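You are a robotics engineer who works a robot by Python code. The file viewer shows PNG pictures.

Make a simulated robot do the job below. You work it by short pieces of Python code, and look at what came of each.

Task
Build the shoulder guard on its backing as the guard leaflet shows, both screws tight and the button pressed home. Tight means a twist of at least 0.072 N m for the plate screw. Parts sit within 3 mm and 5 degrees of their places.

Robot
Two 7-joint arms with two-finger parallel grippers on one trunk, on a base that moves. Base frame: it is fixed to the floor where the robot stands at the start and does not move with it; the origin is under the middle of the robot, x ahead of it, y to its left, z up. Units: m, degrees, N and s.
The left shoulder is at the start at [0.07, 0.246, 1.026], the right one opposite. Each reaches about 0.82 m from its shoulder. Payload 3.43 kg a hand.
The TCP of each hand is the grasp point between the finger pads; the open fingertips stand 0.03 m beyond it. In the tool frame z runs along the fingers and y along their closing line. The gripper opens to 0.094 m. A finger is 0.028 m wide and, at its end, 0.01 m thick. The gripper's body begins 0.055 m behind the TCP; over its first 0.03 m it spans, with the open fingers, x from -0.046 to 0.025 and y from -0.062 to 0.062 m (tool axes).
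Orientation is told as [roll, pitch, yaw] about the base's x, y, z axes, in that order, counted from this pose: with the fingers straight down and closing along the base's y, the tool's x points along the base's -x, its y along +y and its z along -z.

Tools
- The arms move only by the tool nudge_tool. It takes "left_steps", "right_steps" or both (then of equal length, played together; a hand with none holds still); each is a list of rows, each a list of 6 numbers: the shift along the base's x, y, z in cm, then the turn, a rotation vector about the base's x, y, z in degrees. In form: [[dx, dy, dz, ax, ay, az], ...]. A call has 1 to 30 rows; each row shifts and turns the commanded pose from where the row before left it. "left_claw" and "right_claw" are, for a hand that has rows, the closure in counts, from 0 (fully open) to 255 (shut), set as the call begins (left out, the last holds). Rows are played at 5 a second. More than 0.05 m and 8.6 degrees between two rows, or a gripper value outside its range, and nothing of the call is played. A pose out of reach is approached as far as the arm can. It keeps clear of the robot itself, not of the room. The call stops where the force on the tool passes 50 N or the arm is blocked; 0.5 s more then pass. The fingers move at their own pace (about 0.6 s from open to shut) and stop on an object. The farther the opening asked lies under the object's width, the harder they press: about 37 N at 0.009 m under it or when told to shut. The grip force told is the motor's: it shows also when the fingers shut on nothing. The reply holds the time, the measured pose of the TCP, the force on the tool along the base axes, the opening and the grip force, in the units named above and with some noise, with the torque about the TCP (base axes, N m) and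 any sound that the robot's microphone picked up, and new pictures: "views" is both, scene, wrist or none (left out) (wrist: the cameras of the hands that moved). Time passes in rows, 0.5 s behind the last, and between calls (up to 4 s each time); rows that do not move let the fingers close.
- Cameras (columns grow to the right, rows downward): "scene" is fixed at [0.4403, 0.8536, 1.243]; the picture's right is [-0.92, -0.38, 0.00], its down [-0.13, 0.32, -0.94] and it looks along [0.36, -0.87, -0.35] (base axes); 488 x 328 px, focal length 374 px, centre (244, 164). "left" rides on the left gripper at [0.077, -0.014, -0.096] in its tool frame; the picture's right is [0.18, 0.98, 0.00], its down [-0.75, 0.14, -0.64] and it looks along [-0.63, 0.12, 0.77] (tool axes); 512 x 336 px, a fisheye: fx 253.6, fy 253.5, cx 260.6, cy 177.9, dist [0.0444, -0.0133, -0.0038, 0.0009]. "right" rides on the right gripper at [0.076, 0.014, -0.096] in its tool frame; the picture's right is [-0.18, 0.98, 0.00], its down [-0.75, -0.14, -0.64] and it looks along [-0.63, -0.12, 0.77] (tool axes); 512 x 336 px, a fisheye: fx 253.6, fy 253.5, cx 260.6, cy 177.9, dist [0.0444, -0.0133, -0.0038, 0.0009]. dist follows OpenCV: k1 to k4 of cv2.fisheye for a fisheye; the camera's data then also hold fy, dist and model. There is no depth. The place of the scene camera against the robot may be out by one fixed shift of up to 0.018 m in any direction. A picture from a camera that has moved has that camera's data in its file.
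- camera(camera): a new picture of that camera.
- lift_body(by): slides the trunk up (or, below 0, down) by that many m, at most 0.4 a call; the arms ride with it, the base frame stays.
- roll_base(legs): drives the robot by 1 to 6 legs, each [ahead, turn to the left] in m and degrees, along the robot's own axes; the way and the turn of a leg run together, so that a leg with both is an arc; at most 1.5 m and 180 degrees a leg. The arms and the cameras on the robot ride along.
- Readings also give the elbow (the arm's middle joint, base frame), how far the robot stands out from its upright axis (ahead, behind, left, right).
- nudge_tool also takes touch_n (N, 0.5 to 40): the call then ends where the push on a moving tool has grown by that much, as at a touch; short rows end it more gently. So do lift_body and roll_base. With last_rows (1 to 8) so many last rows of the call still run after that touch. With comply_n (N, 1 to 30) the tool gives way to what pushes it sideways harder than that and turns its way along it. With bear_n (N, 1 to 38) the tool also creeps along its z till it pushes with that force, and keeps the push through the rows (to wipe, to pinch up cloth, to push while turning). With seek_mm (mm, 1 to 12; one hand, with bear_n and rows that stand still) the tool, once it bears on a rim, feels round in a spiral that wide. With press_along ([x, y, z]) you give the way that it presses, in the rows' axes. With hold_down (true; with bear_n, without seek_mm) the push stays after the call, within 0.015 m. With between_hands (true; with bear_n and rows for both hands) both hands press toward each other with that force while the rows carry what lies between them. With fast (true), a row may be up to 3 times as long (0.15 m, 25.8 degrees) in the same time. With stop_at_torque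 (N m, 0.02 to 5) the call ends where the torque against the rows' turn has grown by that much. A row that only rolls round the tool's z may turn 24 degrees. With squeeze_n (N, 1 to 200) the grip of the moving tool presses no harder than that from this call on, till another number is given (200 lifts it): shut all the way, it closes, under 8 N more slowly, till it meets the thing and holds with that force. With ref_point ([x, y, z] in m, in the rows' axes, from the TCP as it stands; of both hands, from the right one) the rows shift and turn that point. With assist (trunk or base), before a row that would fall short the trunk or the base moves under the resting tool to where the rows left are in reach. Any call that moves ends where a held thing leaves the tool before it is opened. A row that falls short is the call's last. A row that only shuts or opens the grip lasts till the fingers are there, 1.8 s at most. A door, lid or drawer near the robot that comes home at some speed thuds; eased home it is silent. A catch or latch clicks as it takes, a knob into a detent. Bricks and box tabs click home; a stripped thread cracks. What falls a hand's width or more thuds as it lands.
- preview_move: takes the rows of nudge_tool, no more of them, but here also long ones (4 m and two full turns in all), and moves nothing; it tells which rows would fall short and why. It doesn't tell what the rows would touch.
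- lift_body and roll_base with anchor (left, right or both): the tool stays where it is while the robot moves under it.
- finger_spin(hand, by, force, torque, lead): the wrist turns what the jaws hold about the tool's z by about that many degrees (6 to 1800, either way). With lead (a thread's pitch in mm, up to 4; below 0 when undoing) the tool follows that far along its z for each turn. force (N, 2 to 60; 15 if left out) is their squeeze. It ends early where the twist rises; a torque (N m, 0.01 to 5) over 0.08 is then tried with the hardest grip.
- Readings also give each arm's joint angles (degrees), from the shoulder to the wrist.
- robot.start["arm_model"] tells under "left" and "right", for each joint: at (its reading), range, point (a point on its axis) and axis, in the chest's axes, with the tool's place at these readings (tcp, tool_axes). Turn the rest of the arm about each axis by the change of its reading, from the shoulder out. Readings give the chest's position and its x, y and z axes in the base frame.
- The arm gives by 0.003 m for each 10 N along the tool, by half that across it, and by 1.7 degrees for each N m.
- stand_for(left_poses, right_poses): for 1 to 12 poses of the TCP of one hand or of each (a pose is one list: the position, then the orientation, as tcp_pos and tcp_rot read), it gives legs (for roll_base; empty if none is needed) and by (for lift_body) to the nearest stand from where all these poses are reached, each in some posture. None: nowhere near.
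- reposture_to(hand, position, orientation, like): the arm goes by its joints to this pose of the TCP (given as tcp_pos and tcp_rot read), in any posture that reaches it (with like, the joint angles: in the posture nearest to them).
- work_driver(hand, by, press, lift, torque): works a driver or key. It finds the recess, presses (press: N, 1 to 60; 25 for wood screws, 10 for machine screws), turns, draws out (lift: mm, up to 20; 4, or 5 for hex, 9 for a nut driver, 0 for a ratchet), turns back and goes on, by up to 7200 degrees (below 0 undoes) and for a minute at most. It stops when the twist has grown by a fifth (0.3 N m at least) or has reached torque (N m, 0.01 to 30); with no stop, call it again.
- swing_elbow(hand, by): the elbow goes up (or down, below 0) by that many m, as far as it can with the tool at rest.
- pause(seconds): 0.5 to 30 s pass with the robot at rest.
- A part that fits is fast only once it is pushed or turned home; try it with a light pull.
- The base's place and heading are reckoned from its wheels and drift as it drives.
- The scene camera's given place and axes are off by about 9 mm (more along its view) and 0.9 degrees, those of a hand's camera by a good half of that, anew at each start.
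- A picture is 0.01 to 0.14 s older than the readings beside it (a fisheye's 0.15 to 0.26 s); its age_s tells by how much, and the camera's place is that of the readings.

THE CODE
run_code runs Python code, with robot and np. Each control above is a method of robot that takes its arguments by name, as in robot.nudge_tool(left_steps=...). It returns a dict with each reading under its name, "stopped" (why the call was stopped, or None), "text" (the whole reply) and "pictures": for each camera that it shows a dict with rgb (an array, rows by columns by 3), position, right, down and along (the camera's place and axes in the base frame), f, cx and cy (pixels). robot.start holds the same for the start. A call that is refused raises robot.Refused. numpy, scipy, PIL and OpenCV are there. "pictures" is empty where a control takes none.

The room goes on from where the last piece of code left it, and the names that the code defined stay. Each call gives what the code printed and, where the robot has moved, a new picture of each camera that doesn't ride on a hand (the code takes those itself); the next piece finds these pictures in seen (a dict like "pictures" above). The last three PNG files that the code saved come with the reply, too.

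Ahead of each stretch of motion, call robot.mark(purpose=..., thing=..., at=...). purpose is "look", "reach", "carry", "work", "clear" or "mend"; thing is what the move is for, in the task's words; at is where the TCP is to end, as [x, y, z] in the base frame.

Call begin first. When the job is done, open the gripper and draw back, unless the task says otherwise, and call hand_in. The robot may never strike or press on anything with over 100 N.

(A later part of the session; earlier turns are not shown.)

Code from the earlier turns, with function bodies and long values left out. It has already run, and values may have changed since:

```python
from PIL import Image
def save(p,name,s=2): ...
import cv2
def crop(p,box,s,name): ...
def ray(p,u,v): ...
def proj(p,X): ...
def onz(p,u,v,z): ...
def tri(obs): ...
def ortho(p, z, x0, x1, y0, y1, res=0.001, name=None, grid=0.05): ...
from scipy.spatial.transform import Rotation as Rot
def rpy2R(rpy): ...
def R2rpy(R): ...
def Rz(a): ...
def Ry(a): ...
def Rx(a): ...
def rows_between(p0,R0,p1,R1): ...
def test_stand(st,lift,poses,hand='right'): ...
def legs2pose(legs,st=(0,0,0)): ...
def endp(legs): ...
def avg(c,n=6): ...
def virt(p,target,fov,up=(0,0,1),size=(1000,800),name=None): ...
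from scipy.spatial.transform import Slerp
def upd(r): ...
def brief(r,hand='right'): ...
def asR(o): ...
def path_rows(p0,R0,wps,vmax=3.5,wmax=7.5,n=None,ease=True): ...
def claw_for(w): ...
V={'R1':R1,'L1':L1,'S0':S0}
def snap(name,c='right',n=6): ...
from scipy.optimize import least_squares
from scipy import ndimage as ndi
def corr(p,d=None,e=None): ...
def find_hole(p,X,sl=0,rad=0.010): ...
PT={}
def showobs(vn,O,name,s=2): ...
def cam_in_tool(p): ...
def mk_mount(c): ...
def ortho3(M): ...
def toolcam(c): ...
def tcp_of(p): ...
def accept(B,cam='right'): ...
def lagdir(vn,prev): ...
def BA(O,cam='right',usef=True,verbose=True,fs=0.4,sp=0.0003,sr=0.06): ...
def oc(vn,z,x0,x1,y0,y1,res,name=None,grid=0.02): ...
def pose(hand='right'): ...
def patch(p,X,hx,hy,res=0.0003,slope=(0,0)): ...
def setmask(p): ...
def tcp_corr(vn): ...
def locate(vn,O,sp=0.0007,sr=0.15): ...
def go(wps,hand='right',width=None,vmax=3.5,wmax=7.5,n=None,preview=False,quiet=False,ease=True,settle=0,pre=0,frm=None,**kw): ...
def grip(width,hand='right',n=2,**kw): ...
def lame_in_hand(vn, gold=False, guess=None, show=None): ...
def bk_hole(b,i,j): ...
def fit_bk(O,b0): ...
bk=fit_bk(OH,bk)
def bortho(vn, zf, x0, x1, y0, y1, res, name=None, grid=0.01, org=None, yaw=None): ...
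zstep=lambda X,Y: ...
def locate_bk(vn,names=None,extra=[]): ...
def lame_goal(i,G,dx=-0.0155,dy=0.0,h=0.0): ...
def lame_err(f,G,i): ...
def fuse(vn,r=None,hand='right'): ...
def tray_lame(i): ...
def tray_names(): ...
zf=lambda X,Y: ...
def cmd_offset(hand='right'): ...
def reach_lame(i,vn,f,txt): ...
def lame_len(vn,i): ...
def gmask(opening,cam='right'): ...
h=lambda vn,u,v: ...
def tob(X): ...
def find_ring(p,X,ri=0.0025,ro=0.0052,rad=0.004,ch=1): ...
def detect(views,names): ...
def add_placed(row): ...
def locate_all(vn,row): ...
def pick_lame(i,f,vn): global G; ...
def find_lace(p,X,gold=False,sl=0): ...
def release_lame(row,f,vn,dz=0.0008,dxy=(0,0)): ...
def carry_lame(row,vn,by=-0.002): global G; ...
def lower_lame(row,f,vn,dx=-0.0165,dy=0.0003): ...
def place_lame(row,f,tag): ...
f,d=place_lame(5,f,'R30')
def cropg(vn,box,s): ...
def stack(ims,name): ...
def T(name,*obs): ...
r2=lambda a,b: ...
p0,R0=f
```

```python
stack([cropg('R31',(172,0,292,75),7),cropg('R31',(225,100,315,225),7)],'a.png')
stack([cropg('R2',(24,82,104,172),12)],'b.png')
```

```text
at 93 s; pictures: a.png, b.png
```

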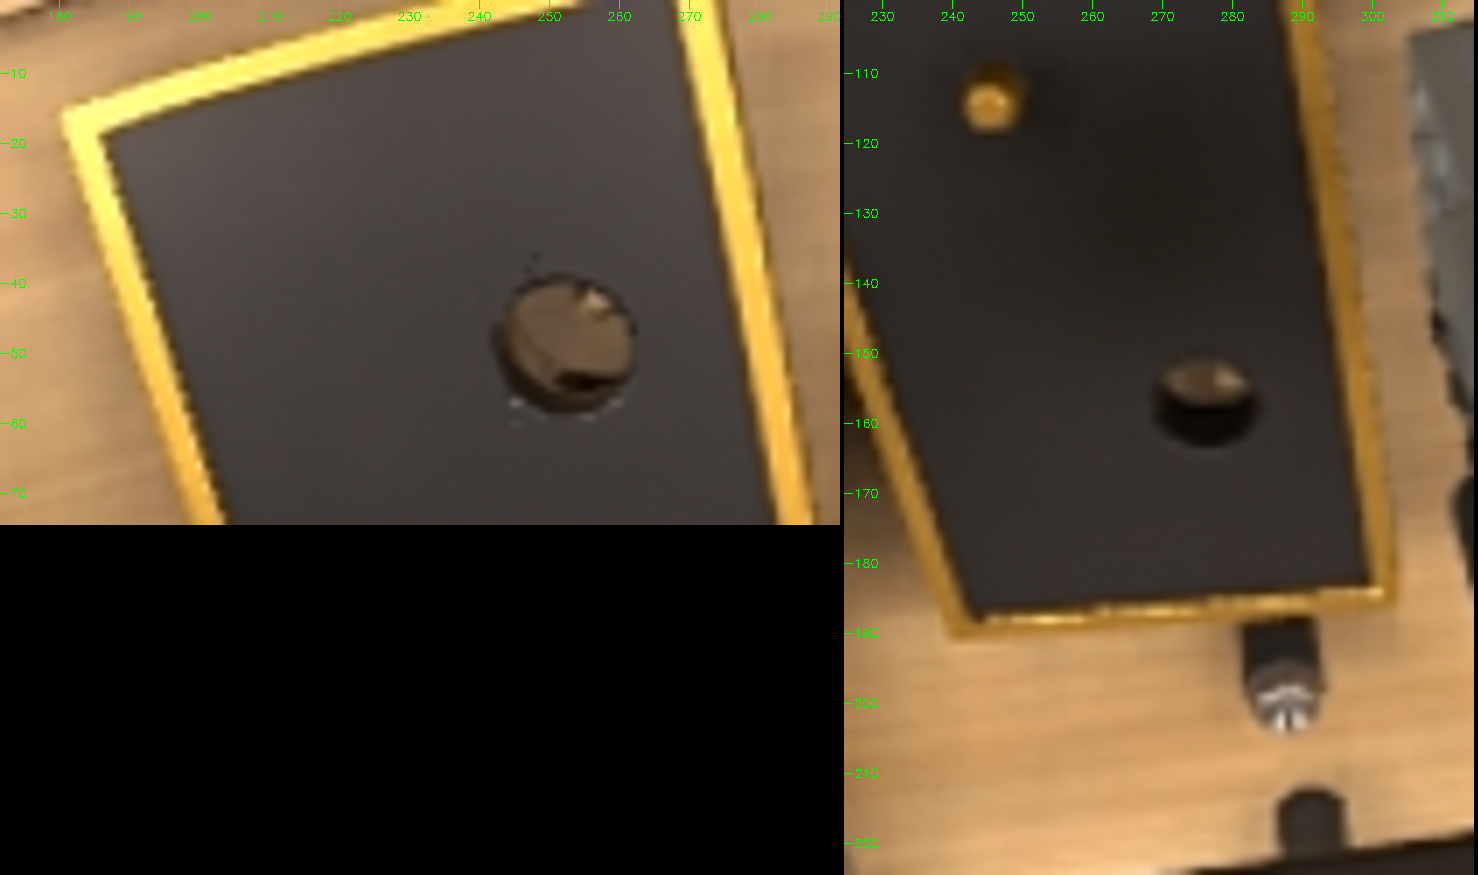

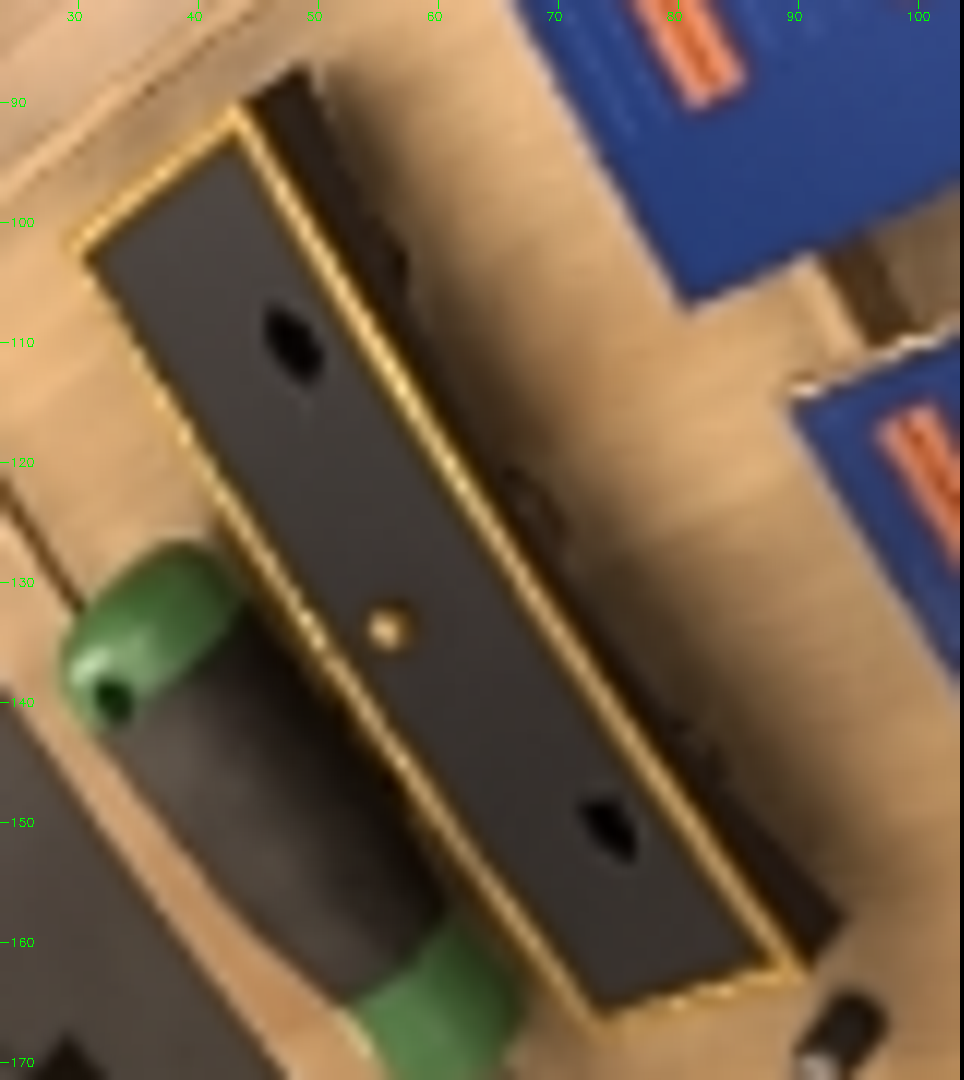

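```python
def samp(img,uv):
    uv=np.asarray(uv,np.float32); return cv2.remap(img.astype(np.float32),uv[...,0].reshape(1,-1),uv[...,1].reshape(1,-1),cv2.INTER_LINEAR).reshape(uv.shape[:-1]+img.shape[2:])
def edge_meas(p,q,X,Nn,rng=3.0,ch=0,sign=1,minc=25):
    # X: 3d points, Nn: 3d direction toward the brighter side; returns (idx, uv_meas, n2d)
    uv=proj(q,X); n=proj(q,X+Nn*0.0005)-uv
    Tn=np.gradient(uv,axis=0); nn=np.stack([-Tn[:,1],Tn[:,0]],1); nn/=np.linalg.norm(nn,axis=1)[:,None]; nn*=np.sign((nn*n).sum(1))[:,None]
    ts=np.arange(-rng,rng+.01,0.2); out=[]
    H,Wd=p['mask'].shape
    for i in range(len(X)):
        L=uv[i]+ts[:,None]*nn[i]
        if L.min()<1 or L[:,0].max()>Wd-2 or L[:,1].max()>H-2 or samp(p['mask'],L).max()>0: continue
        s=samp(p['rgbf'][...,ch] if isinstance(ch,int) else ch(p['rgbf']),L)*sign; g=ndi.gaussian_filter1d(s,2,order=1,mode='nearest')/0.2
        k=g.argmax()
        if g[k]<minc or k<2 or k>len(ts)-3: continue
        t=ts[k]+0.2*0.5*(g[k-1]-g[k+1])/(g[k-1]-2*g[k]+g[k+1])
        out.append((i,uv[i]+t*nn[i],nn[i]))
    return out
def plate_edges(PM):
    L,Wd=PM['L'],PM['W']; E=[]
    t=np.linspace(-0.47,0.47,30); s=np.linspace(-0.42,0.42,10)
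    for sg in(1,-1):
        E.append((np.stack([np.full(30,sg*.5),t,0*t],1),np.array([sg,0,0.]))); E.append((np.stack([s,np.full(10,sg*.5),0*s],1),np.array([0,sg,0.])))
    return E
PM=dict(L=0.144,W=0.049,e=0.0105,s=0.0868,stud=-0.003,hs=0.005)
pl=np.array([0.788,-0.344,0.803,0,-6,91.])
def plR(pl): return Rz(pl[5])@Ry(pl[4])@Rx(pl[3])
ptobs=[('R31',0,(252.2,48.8)),('R31',1,(276.2,157.3)),('R2',0,(48.0,110.2)),('R2',1,(74.2,150.6)),('R3',0,(105.2,191.5)),('R4_2',1,(198.3,231)),('R1',1,(26.9,12.5)),('R31',2,(245.4,114.8)),('R2',2,(55.6,134))]
def plpts(PM): return np.array([[PM['e'],PM['s']/2,0],[PM['e'],-PM['s']/2,0],[PM['stud'],0,PM['hs']]])
views=['R31','R2','R3','R4_2','R1']; e0={v:V[v]['e'].copy() for v in views}
x=np.concatenate([pl,[PM['L'],PM['W'],PM['e'],PM['stud'],PM['hs']],np.zeros(6)])
cor=[('R31',(-1,1),(185.6,18.7)),('R31',(-1,-1),(243.2,187.8)),('R31',(1,-1),(299.8,183.3)),('R2',(1,1),(43,93.3)),('R2',(-1,1),(30.5,102.8)),('R2',(-1,-1),(73.7,166)),('R2',(1,-1),(86.7,161.7))]
EM=[]
for it in range(3):
    def unpack(x): return x[:6],dict(L=x[6],W=x[7],e=x[8],s=0.0868,stud=x[9],hs=x[10])
    def cams(x): return {v:corr(V[v],None,e0[v]+(x[11:17] if v=='R31' else 0)) for v in views}
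    def res(x):
        pl,M=unpack(x); R=plR(pl); C=cams(x); out=[]
        for v,k,uv in ptobs: out.append((proj(C[v],pl[:3]+R@plpts(M)[k])-uv)/0.3)
        if not EM:
            for v,sg,uv in cor: out.append((proj(C[v],pl[:3]+R@np.array([sg[0]*M['W']/2,sg[1]*M['L']/2,0]))-uv)/0.5)
        for v,Xn,uv,nn in EM: out.append(((proj(C[v],pl[:3]+(Xn*[M['W'],M['L'],0])@R.T)-uv)*nn).sum(1)/0.8)
        out+=[x[11:14]/0.0012,x[14:17]/np.radians(0.15)]
        return np.concatenate(out)
    s=least_squares(res,x,x_scale=[1e-3]*3+[1]*3+[1e-3]*11,loss='soft_l1'); x=s.x; pl,PM=unpack(x); print(pl.round(4),{k:round(v,4) for k,v in PM.items()},(x[11:14]*1e3).round(2),np.degrees(x[14:]).round(2),np.sqrt(np.mean(s.fun**2)).round(2))
    C=cams(x); R=plR(pl); EM=[]
    for v in views:
        setmask(V[v])
        for Xn,Nn in plate_edges(PM):
            m=edge_meas(V[v],C[v],pl[:3]+(Xn*[PM['W'],PM['L'],0])@R.T,R@Nn,rng=2.0,minc=15)
            if len(m): EM.append((v,Xn[[a[0] for a in m]],np.array([a[1] for a in m]),np.array([a[2] for a in m])))
V['R31']['e']=e0['R31']+x[11:17]
print([ (v,k,(proj(corr(V[v]),pl[:3]+R@plpts(PM)[k])-uv).round(2).tolist()) for v,k,uv in ptobs])
def portho(vn,c,R,x0,x1,y0,y1,res,z=0,grid=0.005):
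    xs=np.arange(x1,x0,-res); ys=np.arange(y1,y0,-res); X,Y=np.meshgrid(xs,ys,indexing='ij')
    W=np.stack([X,Y,np.full_like(X,z)],-1)@R.T+c; uv=proj(corr(V[vn]),W).astype(np.float32); im=cv2.remap(V[vn]['rgb'],uv[...,0],uv[...,1],cv2.INTER_CUBIC).copy()
    if grid:
        for a in np.arange(np.ceil(x0/grid)*grid,x1,grid):
            r=int(round((x1-a)/res)); cv2.putText(im,'%.0f'%(a*1e3),(2,r+4),0,0.4,(0,255,0),1)
            for b in np.arange(np.ceil(y0/grid)*grid,y1,grid): cv2.drawMarker(im,(int(round((y1-b)/res)),r),(0,255,0),cv2.MARKER_CROSS,5,1)
        for b in np.arange(np.ceil(y0/grid)*grid,y1,grid): cv2.putText(im,'%.0f'%(b*1e3),(int(round((y1-b)/res))-10,12),0,0.4,(0,255,0),1)
    return im
Image.fromarray(portho('R31',pl[:3],R,-0.06,0.035,-0.085,0.085,0.00012)).save('a.png')
# rear side face seen from R2
Rs=R@np.array([[0,0,1.],[0,1,0],[1,0,0]]).T
Image.fromarray(np.vstack([portho(v,pl[:3]+R@[PM['W']/2+0.003,0,0],Rs,-0.03,0.01,-0.085,0.085,0.00012) for v in ('R2','R3','R4_2')])).save('b.png')
```

```text
[ 0.7878 -0.3435  0.8025 -0.192  -7.3968 91.5891] {'L': np.float64(0.1456), 'W': np.float64(0.0511), 'e': np.float64(0.0106), 's': 0.0868, 'stud': np.float64(-0.0036), 'hs': np.float64(0.0045)} [-0.06  2.06 -0.06] [ 0.08 -0.03  0.  ] 0.91
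[ 7.8780e-01 -3.4300e-01  8.0280e-01 -7.2500e-02 -8.1998e+00  9.1340e+01] {'L': np.float64(0.1462), 'W': np.float64(0.0525), 'e': np.float64(0.0105), 's': 0.0868, 'stud': np.float64(-0.0036), 'hs': np.float64(0.0047)} [-0.04  2.45  0.26] [ 0.1  -0.02 -0.02] 0.36
[ 7.87800e-01 -3.42900e-01  8.02900e-01  4.50000e-03 -8.22970e+00
  9.12545e+01] {'L': np.float64(0.1462), 'W': np.float64(0.0525), 'e': np.float64(0.0104), 's': 0.0868, 'stud': np.float64(-0.0036), 'hs': np.float64(0.0046)} [-0.    2.48  0.18] [ 0.1  -0.03 -0.01] 0.36
[('R31', 0, [-0.02, 0.05]), ('R31', 1, [0.17, 0.58]), ('R2', 0, [-0.49, -0.1]), ('R2', 1, [0.19, -0.15]), ('R3', 0, [-0.07, -0.03]), ('R4_2', 1, [0.33, 0.13]), ('R1', 1, [-0.11, 0.21]), ('R31', 2, [0.02, -0.19]), ('R2', 2, [-0.18, 0.22])]
at 93 s; pictures: a.png, b.png
```

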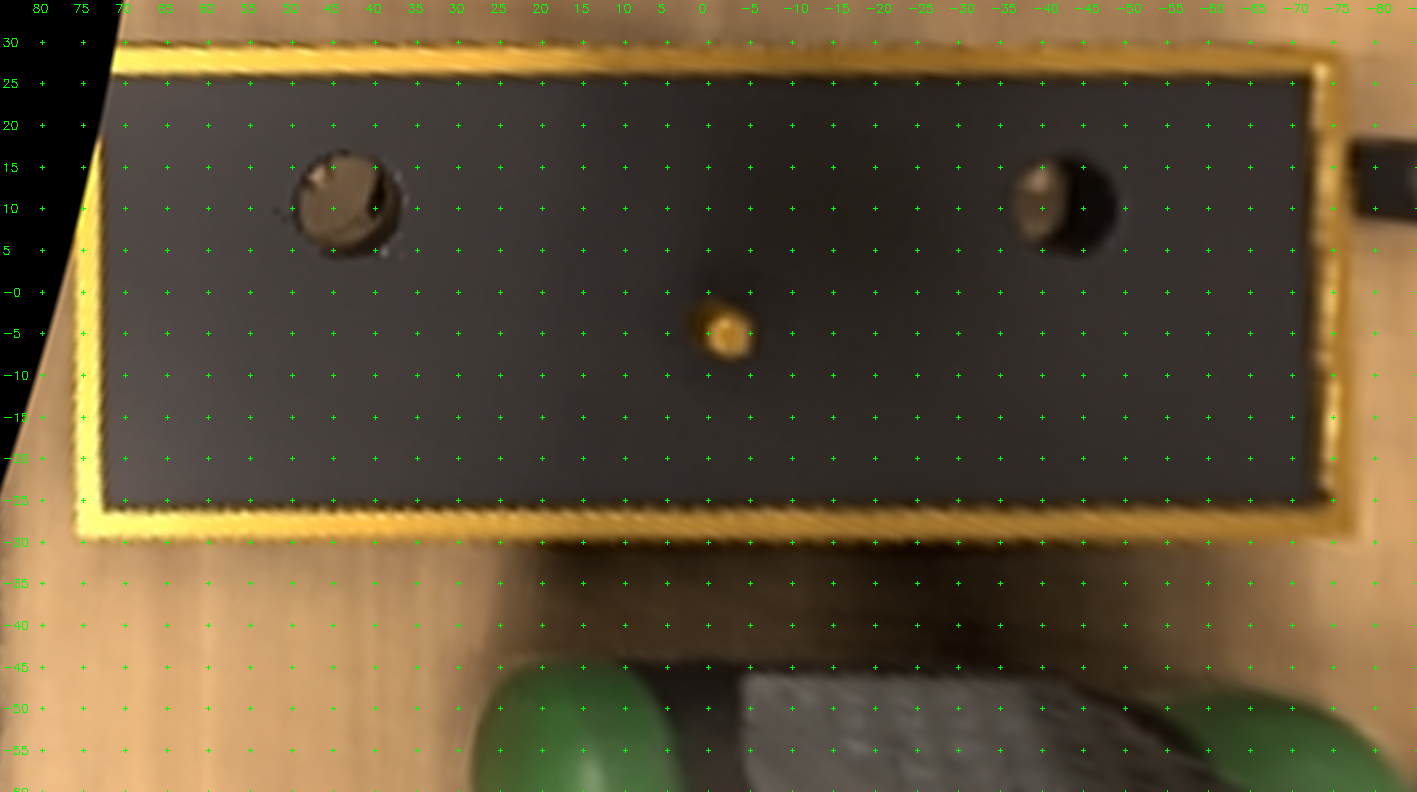

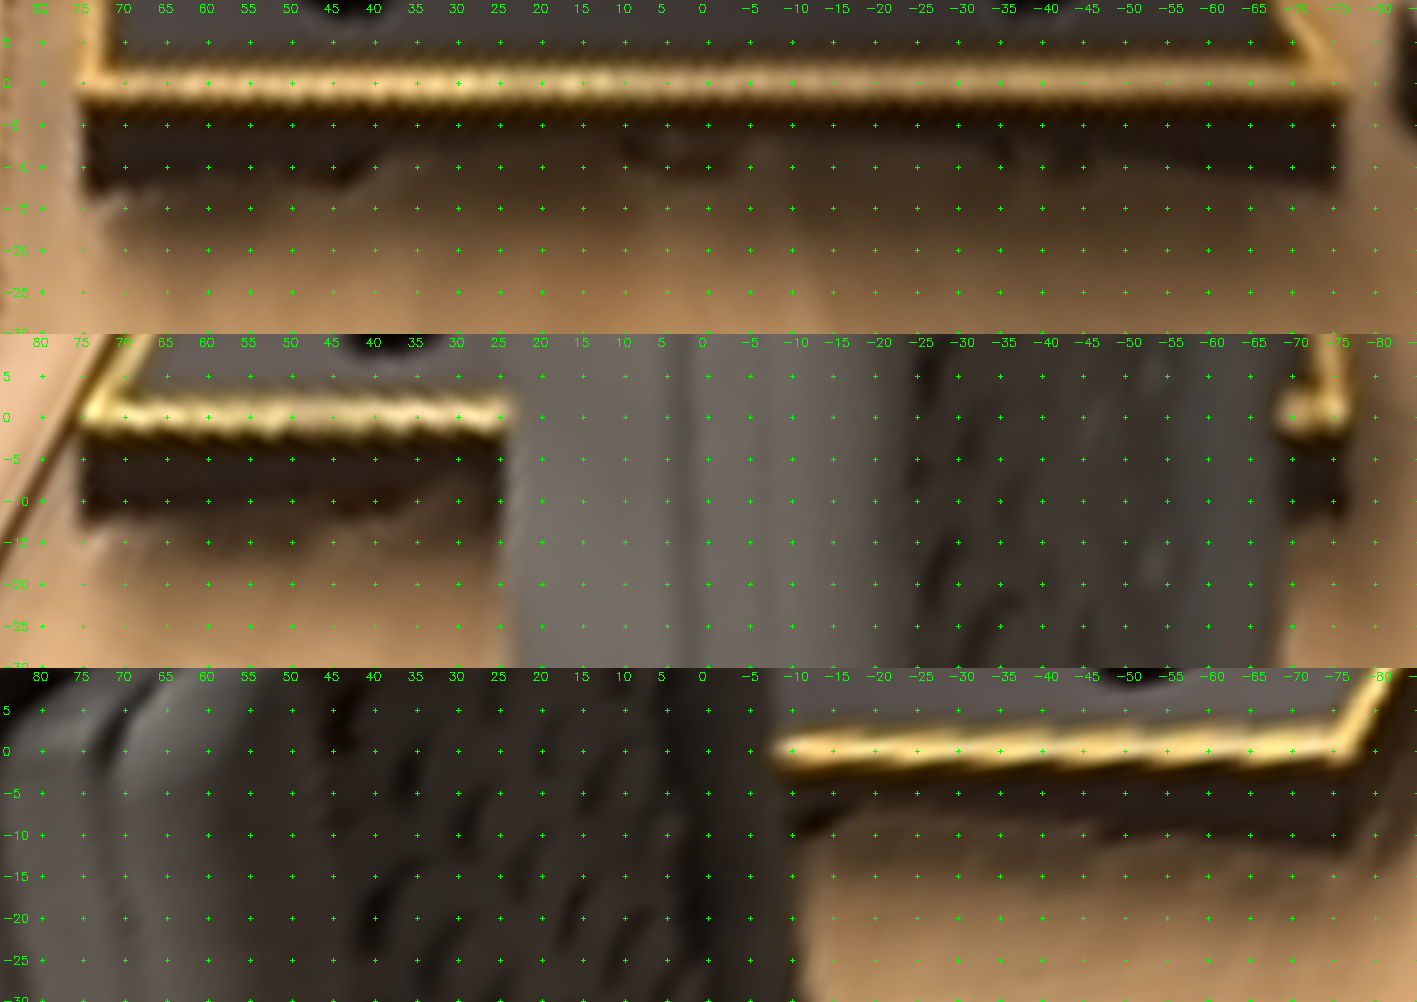

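```python
Rp=plR(pl); TP=np.array([[0,1.,0],[1,0,0],[0,0,-1]]).T   # tool axes in the plate frame
Rg=Rp@TP; print(R2rpy(Rg))
f=tcp_corr('R31')
robot.mark(purpose='reach',thing='top plate',at=[float(v) for v in pl[:3]+Rp@[0,0.048,0.0245]])
r=go([(pl[:3]+Rp@[0,0.040,0.056],Rg),(pl[:3]+Rp@[0,0.048,0.039],Rg)],frm=f,width=0.066,vmax=2,wmax=4,settle=2)
snap('R32',n=8); fuse('R32'); save(V['R32'],'a.png')
def fit_plate(vn,c,R,prior=(0.004,1.0),tool=False,show=False):
    p=V[vn]; setmask(p); q=corr(toolcam('right')) if tool else corr(p); x=np.zeros(6)
    for it in range(4):
        Rr=Rot.from_rotvec(x[3:]).as_matrix()@R; EM=[]
        for Xn,Nn in plate_edges(PM):
            X=Xn*[PM['W'],PM['L'],0]
            m=edge_meas(p,q,c+x[:3]+X@Rr.T,Rr@Nn,rng=[6,3,2,2][it],minc=15)
            if len(m): EM.append((X[[a[0] for a in m]],np.array([a[1] for a in m]),np.array([a[2] for a in m])))
        def res(x):
            Rr=Rot.from_rotvec(x[3:]).as_matrix()@R
            return np.concatenate([((proj(q,c+x[:3]+X@Rr.T)-uv)*nn).sum(1)/0.5 for X,uv,nn in EM]+[x[:3]/prior[0],x[3:]/np.radians(prior[1])])
        s=least_squares(res,x,x_scale=1e-3,loss='soft_l1'); x=s.x
    print('plate fit',vn,'shift',(x[:3]*1e3).round(2),'rot',np.degrees(x[3:]).round(2),'n',[len(e[0]) for e in EM],'rms',(np.sqrt(np.mean(s.fun[:-6]**2))*0.5).round(2))
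    return c+x[:3],Rot.from_rotvec(x[3:]).as_matrix()@R
cP,RP=fit_plate('R32',pl[:3],Rp)
Image.fromarray(portho('R32',cP,RP,-0.06,0.045,-0.085,0.085,0.00012)).save('b.png')
f=tcp_corr('R32'); print('tcp in plate',RP.T@(f[0]-cP),Rot.from_matrix(RP.T@f[1]@TP.T).as_rotvec(degrees=True))
```

```text
[8.22971355e+00 4.48739843e-03 1.25513431e+00]
t 94.2 stop: None | pos [0.7373, -0.3512, 0.8421] rot [8.1, 0.3, 1.3] F [-0.7, -0.3, 0.1] T [0.03, -0.03, 0.01] open 0.0656 grip 0.0
   > right joints allow a turn about the tool's z of: [340.0, -10.0]
   cam-pose [ 0.7368 -0.3519  0.8403] [8.15 0.37 1.34]
plate fit R32 shift [-0.75  0.62  0.75] rot [-1.1  -0.04 -0.28] n [22, 10, 22] rms 0.2
tcp in plate [-0.00365179  0.05017947  0.03835143] [ 0.4220462  -1.01967032  0.3172123 ]
at 94 s; pictures: scene, a.png, b.png
```

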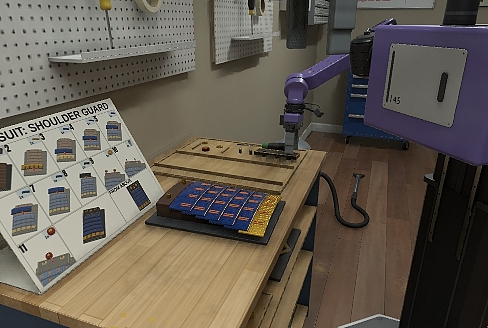

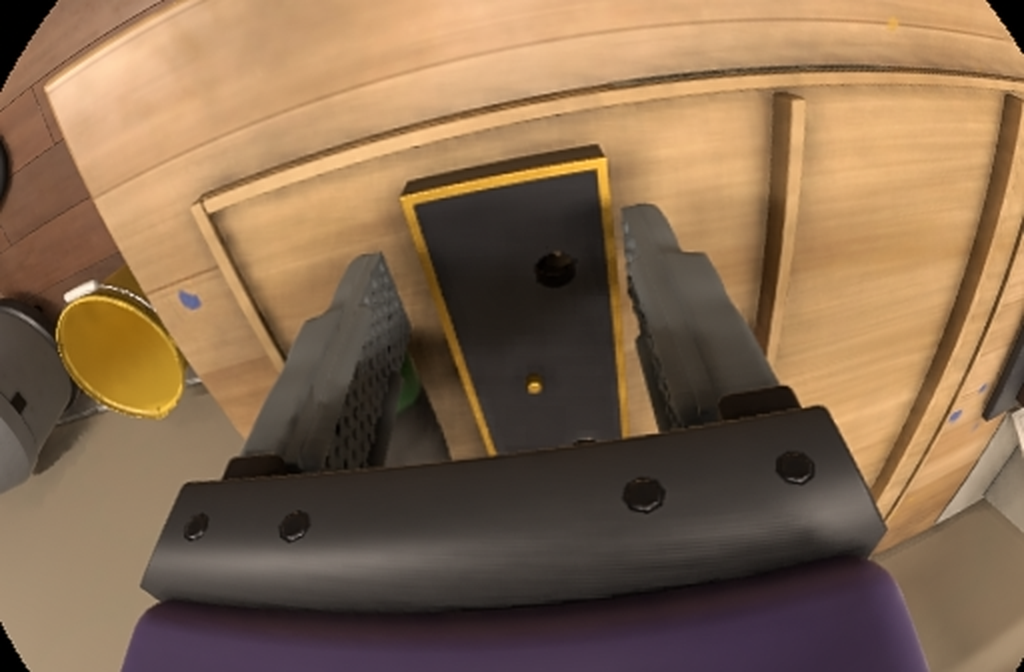

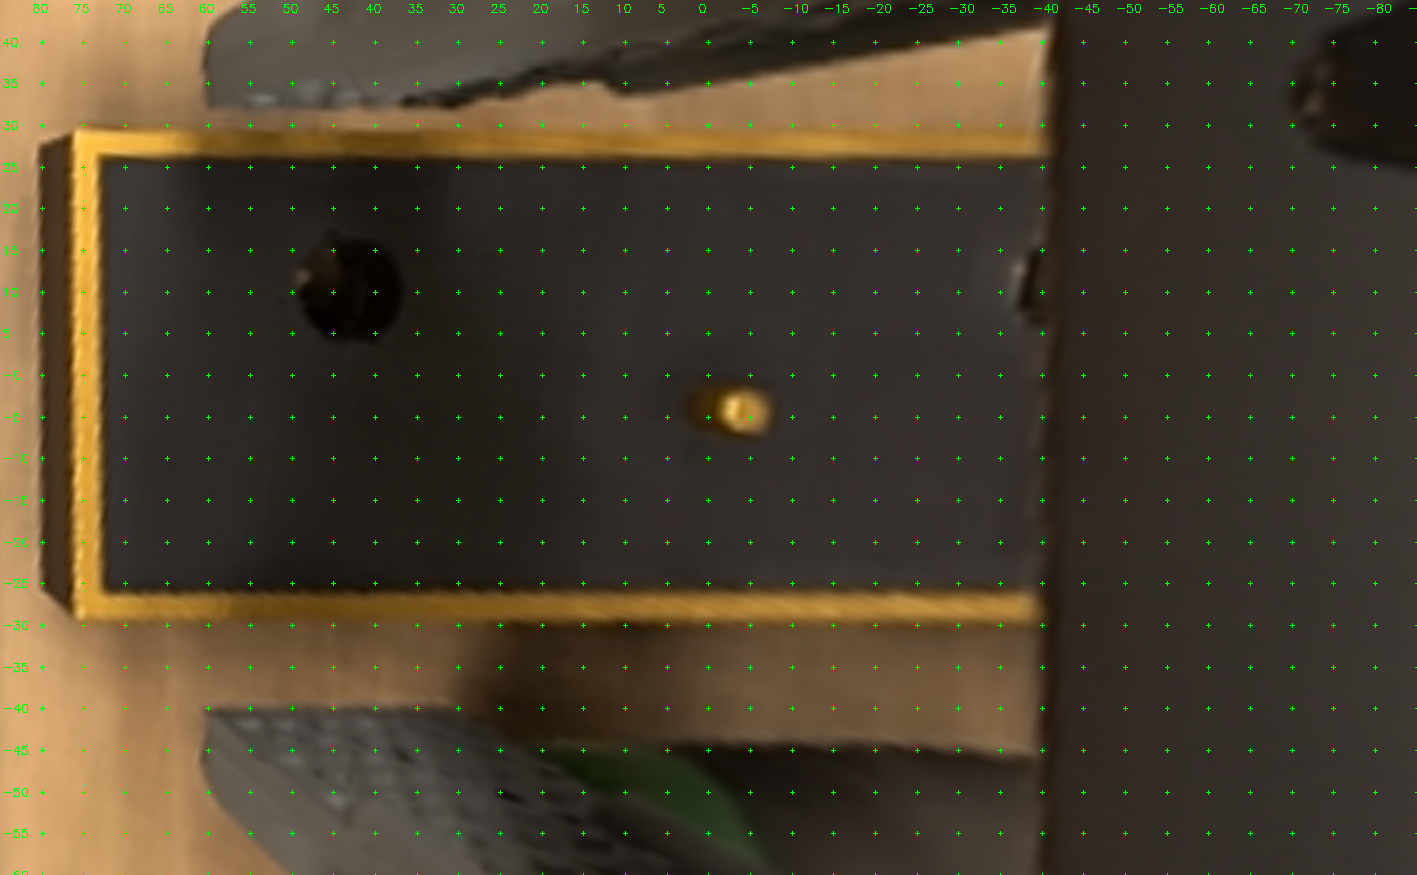

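```python
RPm=Slerp([0,1],Rot.from_matrix([Rp,RP]))(0.6).as_matrix(); Rg=RPm@TP
r=go([(cP+RPm@[0.0,0.0485,0.0345],Rg),(cP+RPm@[0.0,0.0485,0.0245],Rg)],frm=f,n=4,ease=False,touch_n=4)
if not r['stopped']:
    r=grip(0.046,n=3)
    snap('R33',n=8); save(V['R33'],'a.png')
    GP=fit_plate('R33',np.array([-0.0485,0,0.0245]),TP.T,tool=True); print(GP[0],Rot.from_matrix(GP[1]@TP).as_rotvec(degrees=True))
```

```text
t 95.4 stop: None | pos [0.7404, -0.347, 0.8292] rot [7.3, 0.0, 1.0] F [-0.4, -0.1, 0.2] T [0.01, 0.02, 0.0] open 0.0656 grip 0.0
   > right joints allow a turn about the tool's z of: [340.0, -10.0]
   cam-pose [ 0.7392 -0.3457  0.828 ] [ 7.32 -0.02  0.84]
t 96.4 stop: None | pos [0.7405, -0.3468, 0.829] rot [7.3, -0.1, 1.0] F [-0.5, -0.7, -0.7] T [-0.02, -0.09, -0.01] open 0.0574 grip 37.1
   > right joints allow a turn about the tool's z of: [340.0, -10.0]
plate fit R33 shift [ 0.39 -0.21  1.01] rot [0.3  0.06 0.38] n [20, 10, 14] rms 0.18
[-0.04811456 -0.00021143  0.02550917] [0.30078875 0.05945359 0.37608623]
at 96 s; pictures: scene, a.png
```

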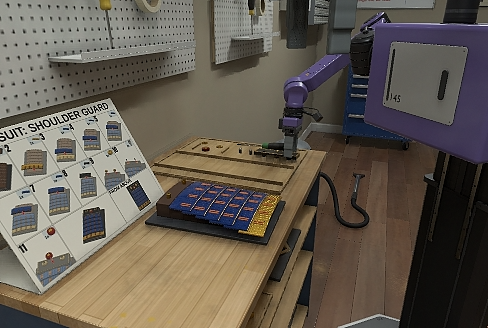

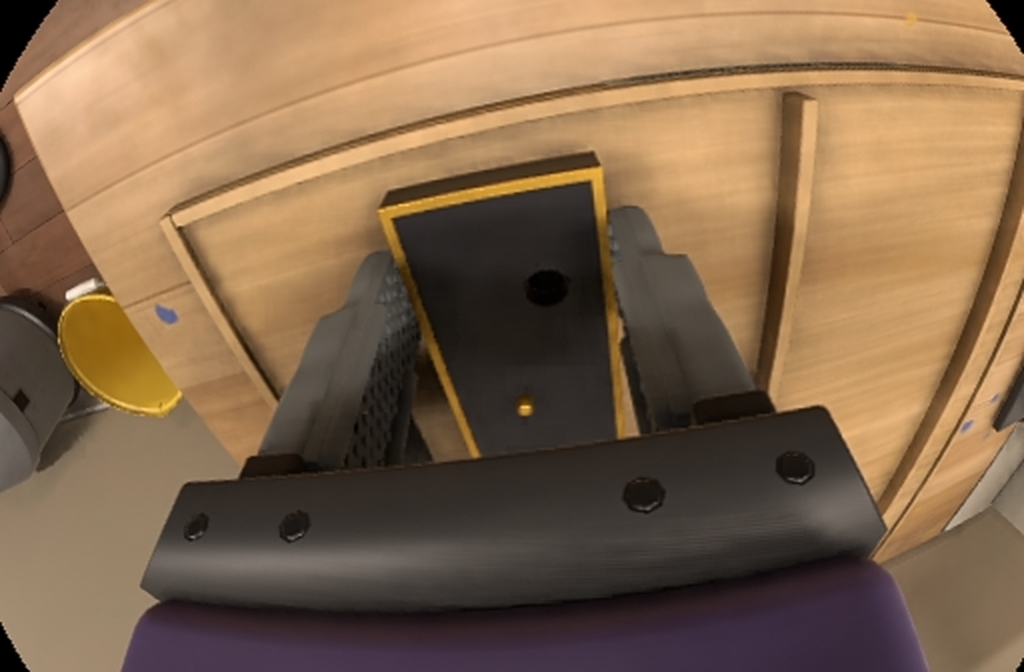

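```python
def plate_goal(GP,h,dx=0,dy=0):
    Rb=Rz(bk[3]); c=np.array(bk[:3])+Rb@np.array([0.2113-0.0104+dx,dy,6*bk[5]+0.0058+h]); R=Rb@GP[1].T
    return c-R@GP[0],R
def plate_err(f,GP):
    t,R=f; Rb=Rz(bk[3]); d=Rb.T@(t+R@GP[0]-bk[:3])-[0.2113-0.0104,0,6*bk[5]+0.0058]; a=Rot.from_matrix(Rb.T@R@GP[1]).as_euler('xyz',degrees=True)
    print('plate vs place mm',(d*1e3).round(2),'deg',a.round(2)); return d,a
robot.mark(purpose='carry',thing='top plate',at=[float(v) for v in plate_goal(GP,0)[0]])
p0,R0=pose()
r=go([(p0+[0,0,0.02],R0),(p0+[0.002,0.010,0.055],[2,0,-2])],vmax=1.8,settle=1)
snap('R34'); snap('S34','scene'); save(V['R34'],'a.png'); crop(V['S34'],(220,100,320,170),10,'b.png')
GP=fit_plate('R34',GP[0],GP[1],tool=True)
```

```text
t 98.0 stop: None | pos [0.7423, -0.3365, 0.884] rot [2.1, -0.3, -1.9] F [0.1, 0.3, -1.2] T [0.03, 0.02, 0.01] open 0.0574 grip 36.6
   > right joints allow a turn about the tool's z of: [340.0, -20.0]
   cam-pose [ 0.742  -0.3371  0.8841] [ 2.19 -0.22 -1.91]
plate fit R34 shift [-0.03  0.03  0.08] rot [ 0.16 -0.03 -0.03] n [20, 10, 13] rms 0.18
at 98 s; pictures: scene, a.png, b.png
```

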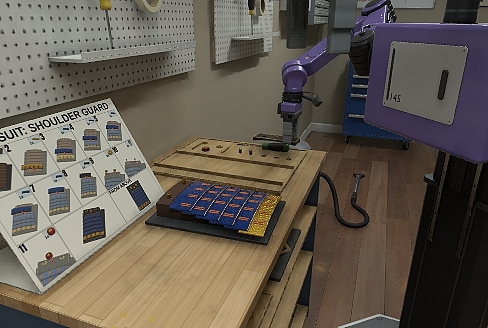

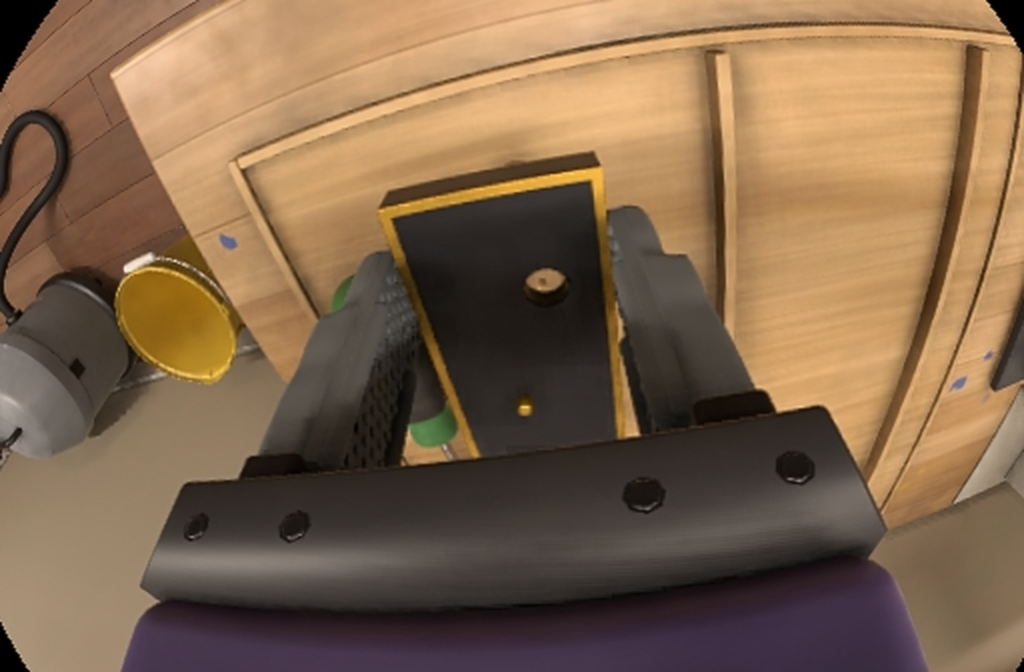

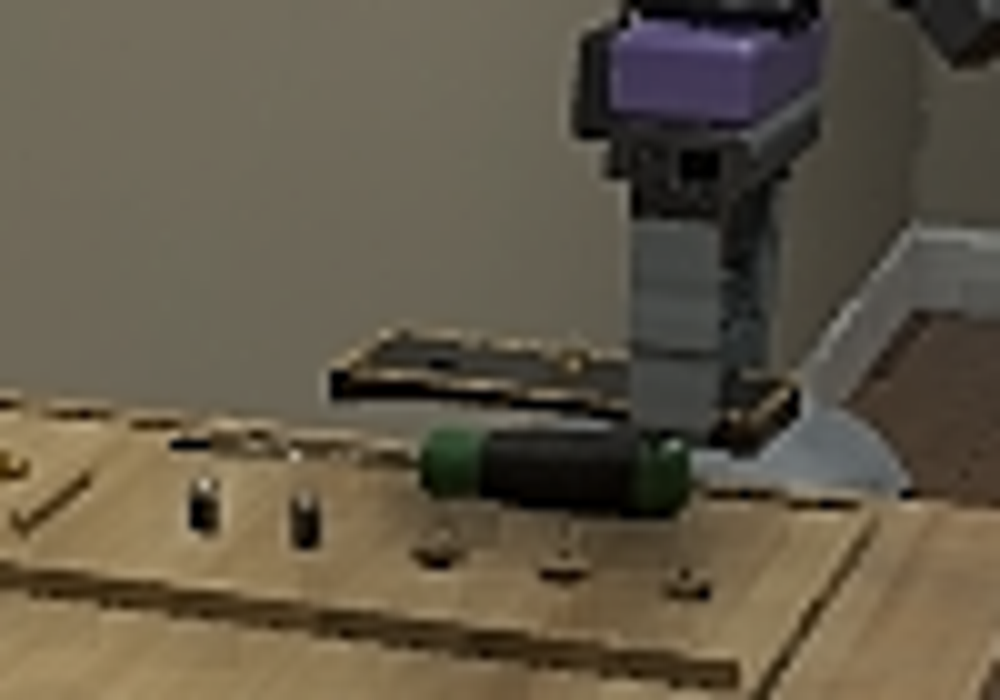

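```python
g,Rg=plate_goal(GP,0.019,dy=-0.001)
r=go([([0.80,-0.13,0.915],[0,0,-45]),(g+[-0.018,-0.035,0.022],[0,0,-82]),(g,Rg)],settle=2)
snap('R35',n=8); fuse('R35'); save(V['R35'],'a.png')
GP=fit_plate('R35',GP[0],GP[1],tool=True)
def locate_g(vn,extra=()):
    names=['lace%s%d'%(chr(65+i),j) for i in range(1,6) for j in range(4)]+list(extra)
    O=detect([vn],names); O=[o for o in O if not o[1].startswith('lace') or o[3]>185]; f=locate(vn,O,sp=0.0015)
    rr=[(o[1],(proj(corr(V[vn]),PT[o[1]])-o[2]).round(1).tolist()) for o in O]; print(rr); return f
f=locate_g('R35'); plate_err(f,GP)
```

```text
t 101.9 stop: None | pos [0.9094, 0.1619, 0.8813] rot [0.4, 0.0, -85.8] F [0.2, -0.2, -0.1] T [0.03, -0.01, 0.02] open 0.0574 grip 36.5
   > right joints allow a turn about the tool's z of: [250.0, -120.0]
   cam-pose [0.9086 0.1628 0.8803] [ 3.400e-01  4.000e-02 -8.568e+01]
plate fit R35 shift [ 0.21 -0.23 -0.14] rot [0.01 0.23 0.12] n [20, 10, 13] rms 0.21
locate R35 8 pts e [0.29 1.58 0.74] [ 0.    0.13 -0.1 ] rms 0.15
[('laceB0', [-0.0, 0.1]), ('laceB1', [-0.3, 0.0]), ('laceB2', [-0.1, -0.1]), ('laceC0', [0.1, 0.2]), ('laceC1', [-0.1, 0.1]), ('laceD0', [0.1, 0.0]), ('laceD1', [-0.1, -0.2]), ('laceE0', [0.3, -0.2])]
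plate vs place mm [-1.54  3.11 18.14] deg [ 0.31  0.26 -0.1 ]
at 102 s; pictures: scene, a.png
```

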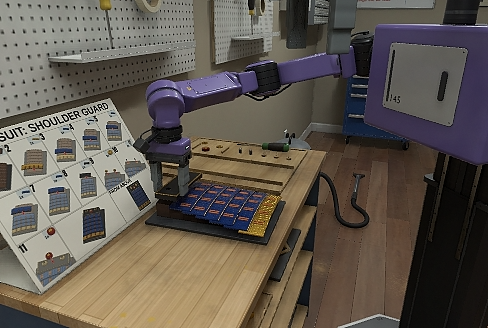

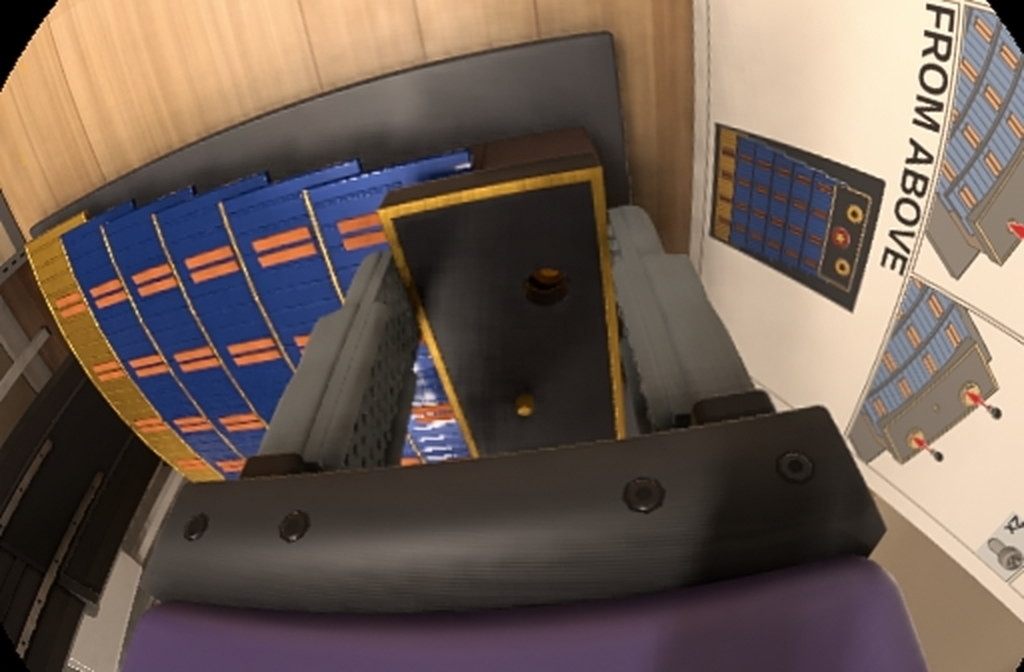

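```python
r=go([plate_goal(GP,0.014),plate_goal(GP,0.010),plate_goal(GP,-0.003)],frm=f,n=7,ease=False,touch_n=4.5)
snap('R36',n=8); fuse('R36'); save(V['R36'],'a.png')
GP=fit_plate('R36',GP[0],GP[1],tool=True)
f=locate_g('R36'); plate_err(f,GP)
crop(V['R36'],(230,110,320,180),10,'b.png')
```

```text
t 103.4 stop: stopped in row 5 (right hand): the force on the tool changed by as much as was asked; the commanded pose now lies on the row's line, as far along as the tool got | pos [0.911, 0.1602, 0.8745] rot [0.9, -0.2, -85.7] F [0.3, 0.7, -0.8] T [0.04, 0.04, -0.02] open 0.0574 grip 37.1
   > right joints allow a turn about the tool's z of: [250.0, -120.0]
   > stopped in row 5 (right hand): the force on the tool changed by as much as was asked; the commanded pose now lies on the row's line, as far along as the tool got
   cam-pose [0.9116 0.1588 0.8747] [  0.88  -0.28 -85.73]
plate fit R36 shift [ 0.01  0.03 -0.09] rot [ 0.05 -0.14 -0.01] n [20, 10, 12] rms 0.2
locate R36 9 pts e [-0.42  2.07 -0.68] [ 0.11  0.03 -0.03] rms 0.11
[('laceB0', [-0.1, 0.0]), ('laceB1', [-0.2, -0.1]), ('laceB2', [0.1, -0.1]), ('laceC0', [0.0, 0.3]), ('laceC1', [0.1, 0.0]), ('laceC2', [0.1, -0.0]), ('laceD0', [-0.1, 0.0]), ('laceD1', [-0.2, -0.1]), ('laceE0', [0.2, -0.1])]
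plate vs place mm [ 1.19 -0.45 11.24] deg [-0.04 -0.34 -0.07]
at 103 s; pictures: scene, a.png, b.png
```

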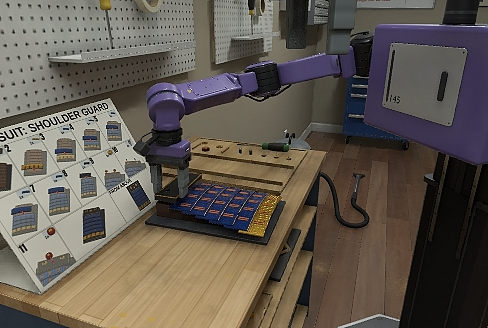

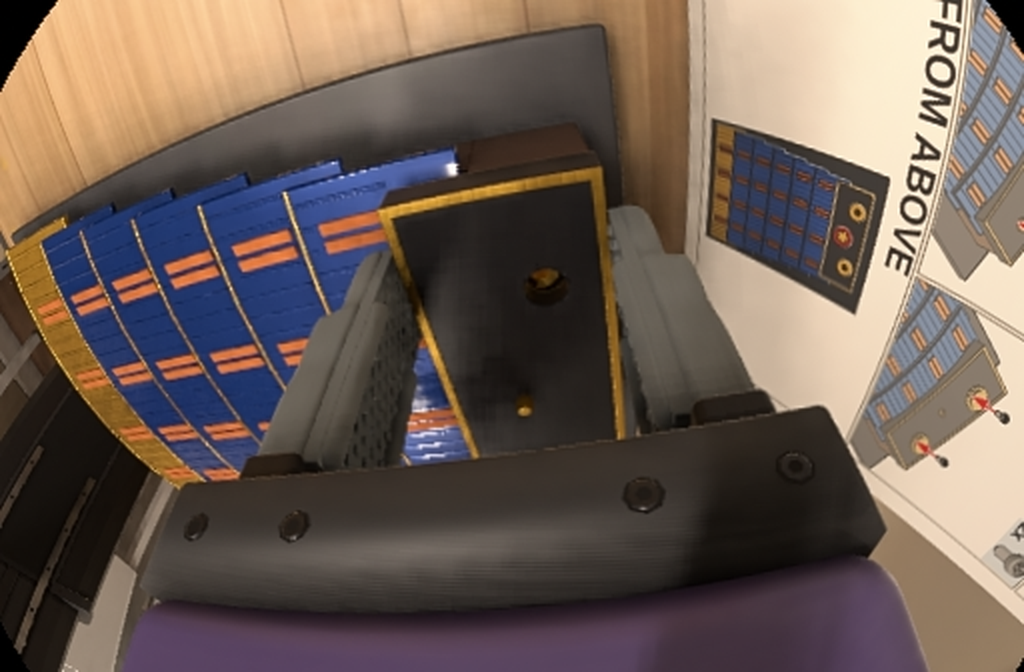

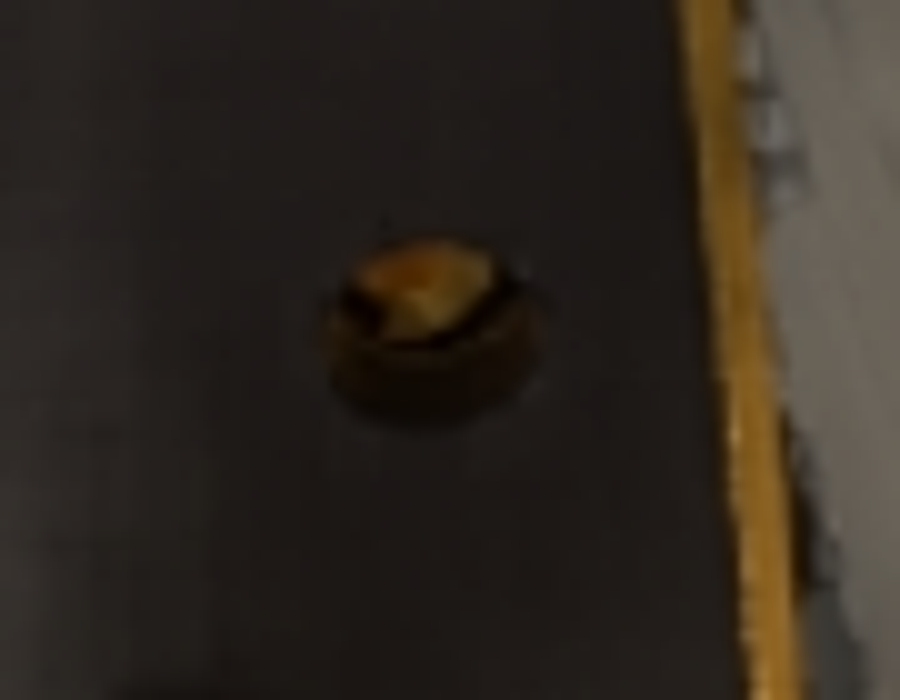

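```python
r=go([plate_goal(GP,0.0116,dx=-0.0002),plate_goal(GP,0.009,dx=-0.0002),plate_goal(GP,-0.003,dx=-0.0002)],frm=f,n=7,ease=False,touch_n=5)
snap('R37',n=8); fuse('R37'); save(V['R37'],'a.png')
GP=fit_plate('R37',GP[0],GP[1],tool=True)
f=locate_g('R37'); plate_err(f,GP)
im=np.clip(V['R37']['rgbf'][110:180,230:320]*2.2,0,255).astype(np.uint8); Image.fromarray(im).resize((900,700),Image.BICUBIC).save('b.png')
```

```text
t 104.7 stop: stopped in row 4 (right hand): the force on the tool changed by as much as was asked; the commanded pose now lies on the row's line, as far along as the tool got | pos [0.9107, 0.1592, 0.8736] rot [0.4, -0.3, -85.7] F [0.5, 1.4, -2.1] T [0.08, 0.03, 0.01] open 0.0574 grip 36.8
   > right joints allow a turn about the tool's z of: [250.0, -120.0]
   > stopped in row 4 (right hand): the force on the tool changed by as much as was asked; the commanded pose now lies on the row's line, as far along as the tool got
   cam-pose [0.9102 0.1588 0.8738] [  0.44  -0.2  -85.72]
plate fit R37 shift [ 0.02 -0.   -0.11] rot [ 0.05 -0.14 -0.01] n [20, 10, 12] rms 0.22
locate R37 9 pts e [ 0.7   2.63 -1.87] [ 0.05  0.03 -0.09] rms 0.15
[('laceB0', [0.1, 0.1]), ('laceB1', [-0.2, -0.0]), ('laceB2', [-0.1, -0.0]), ('laceC0', [0.1, 0.3]), ('laceC1', [-0.1, 0.0]), ('laceC2', [0.0, 0.0]), ('laceD0', [0.1, -0.0]), ('laceD1', [-0.2, -0.2]), ('laceE0', [0.3, -0.2])]
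plate vs place mm [0.58 0.04 9.32] deg [-0.17  0.15 -0.12]
at 105 s; pictures: scene, a.png, b.png
```

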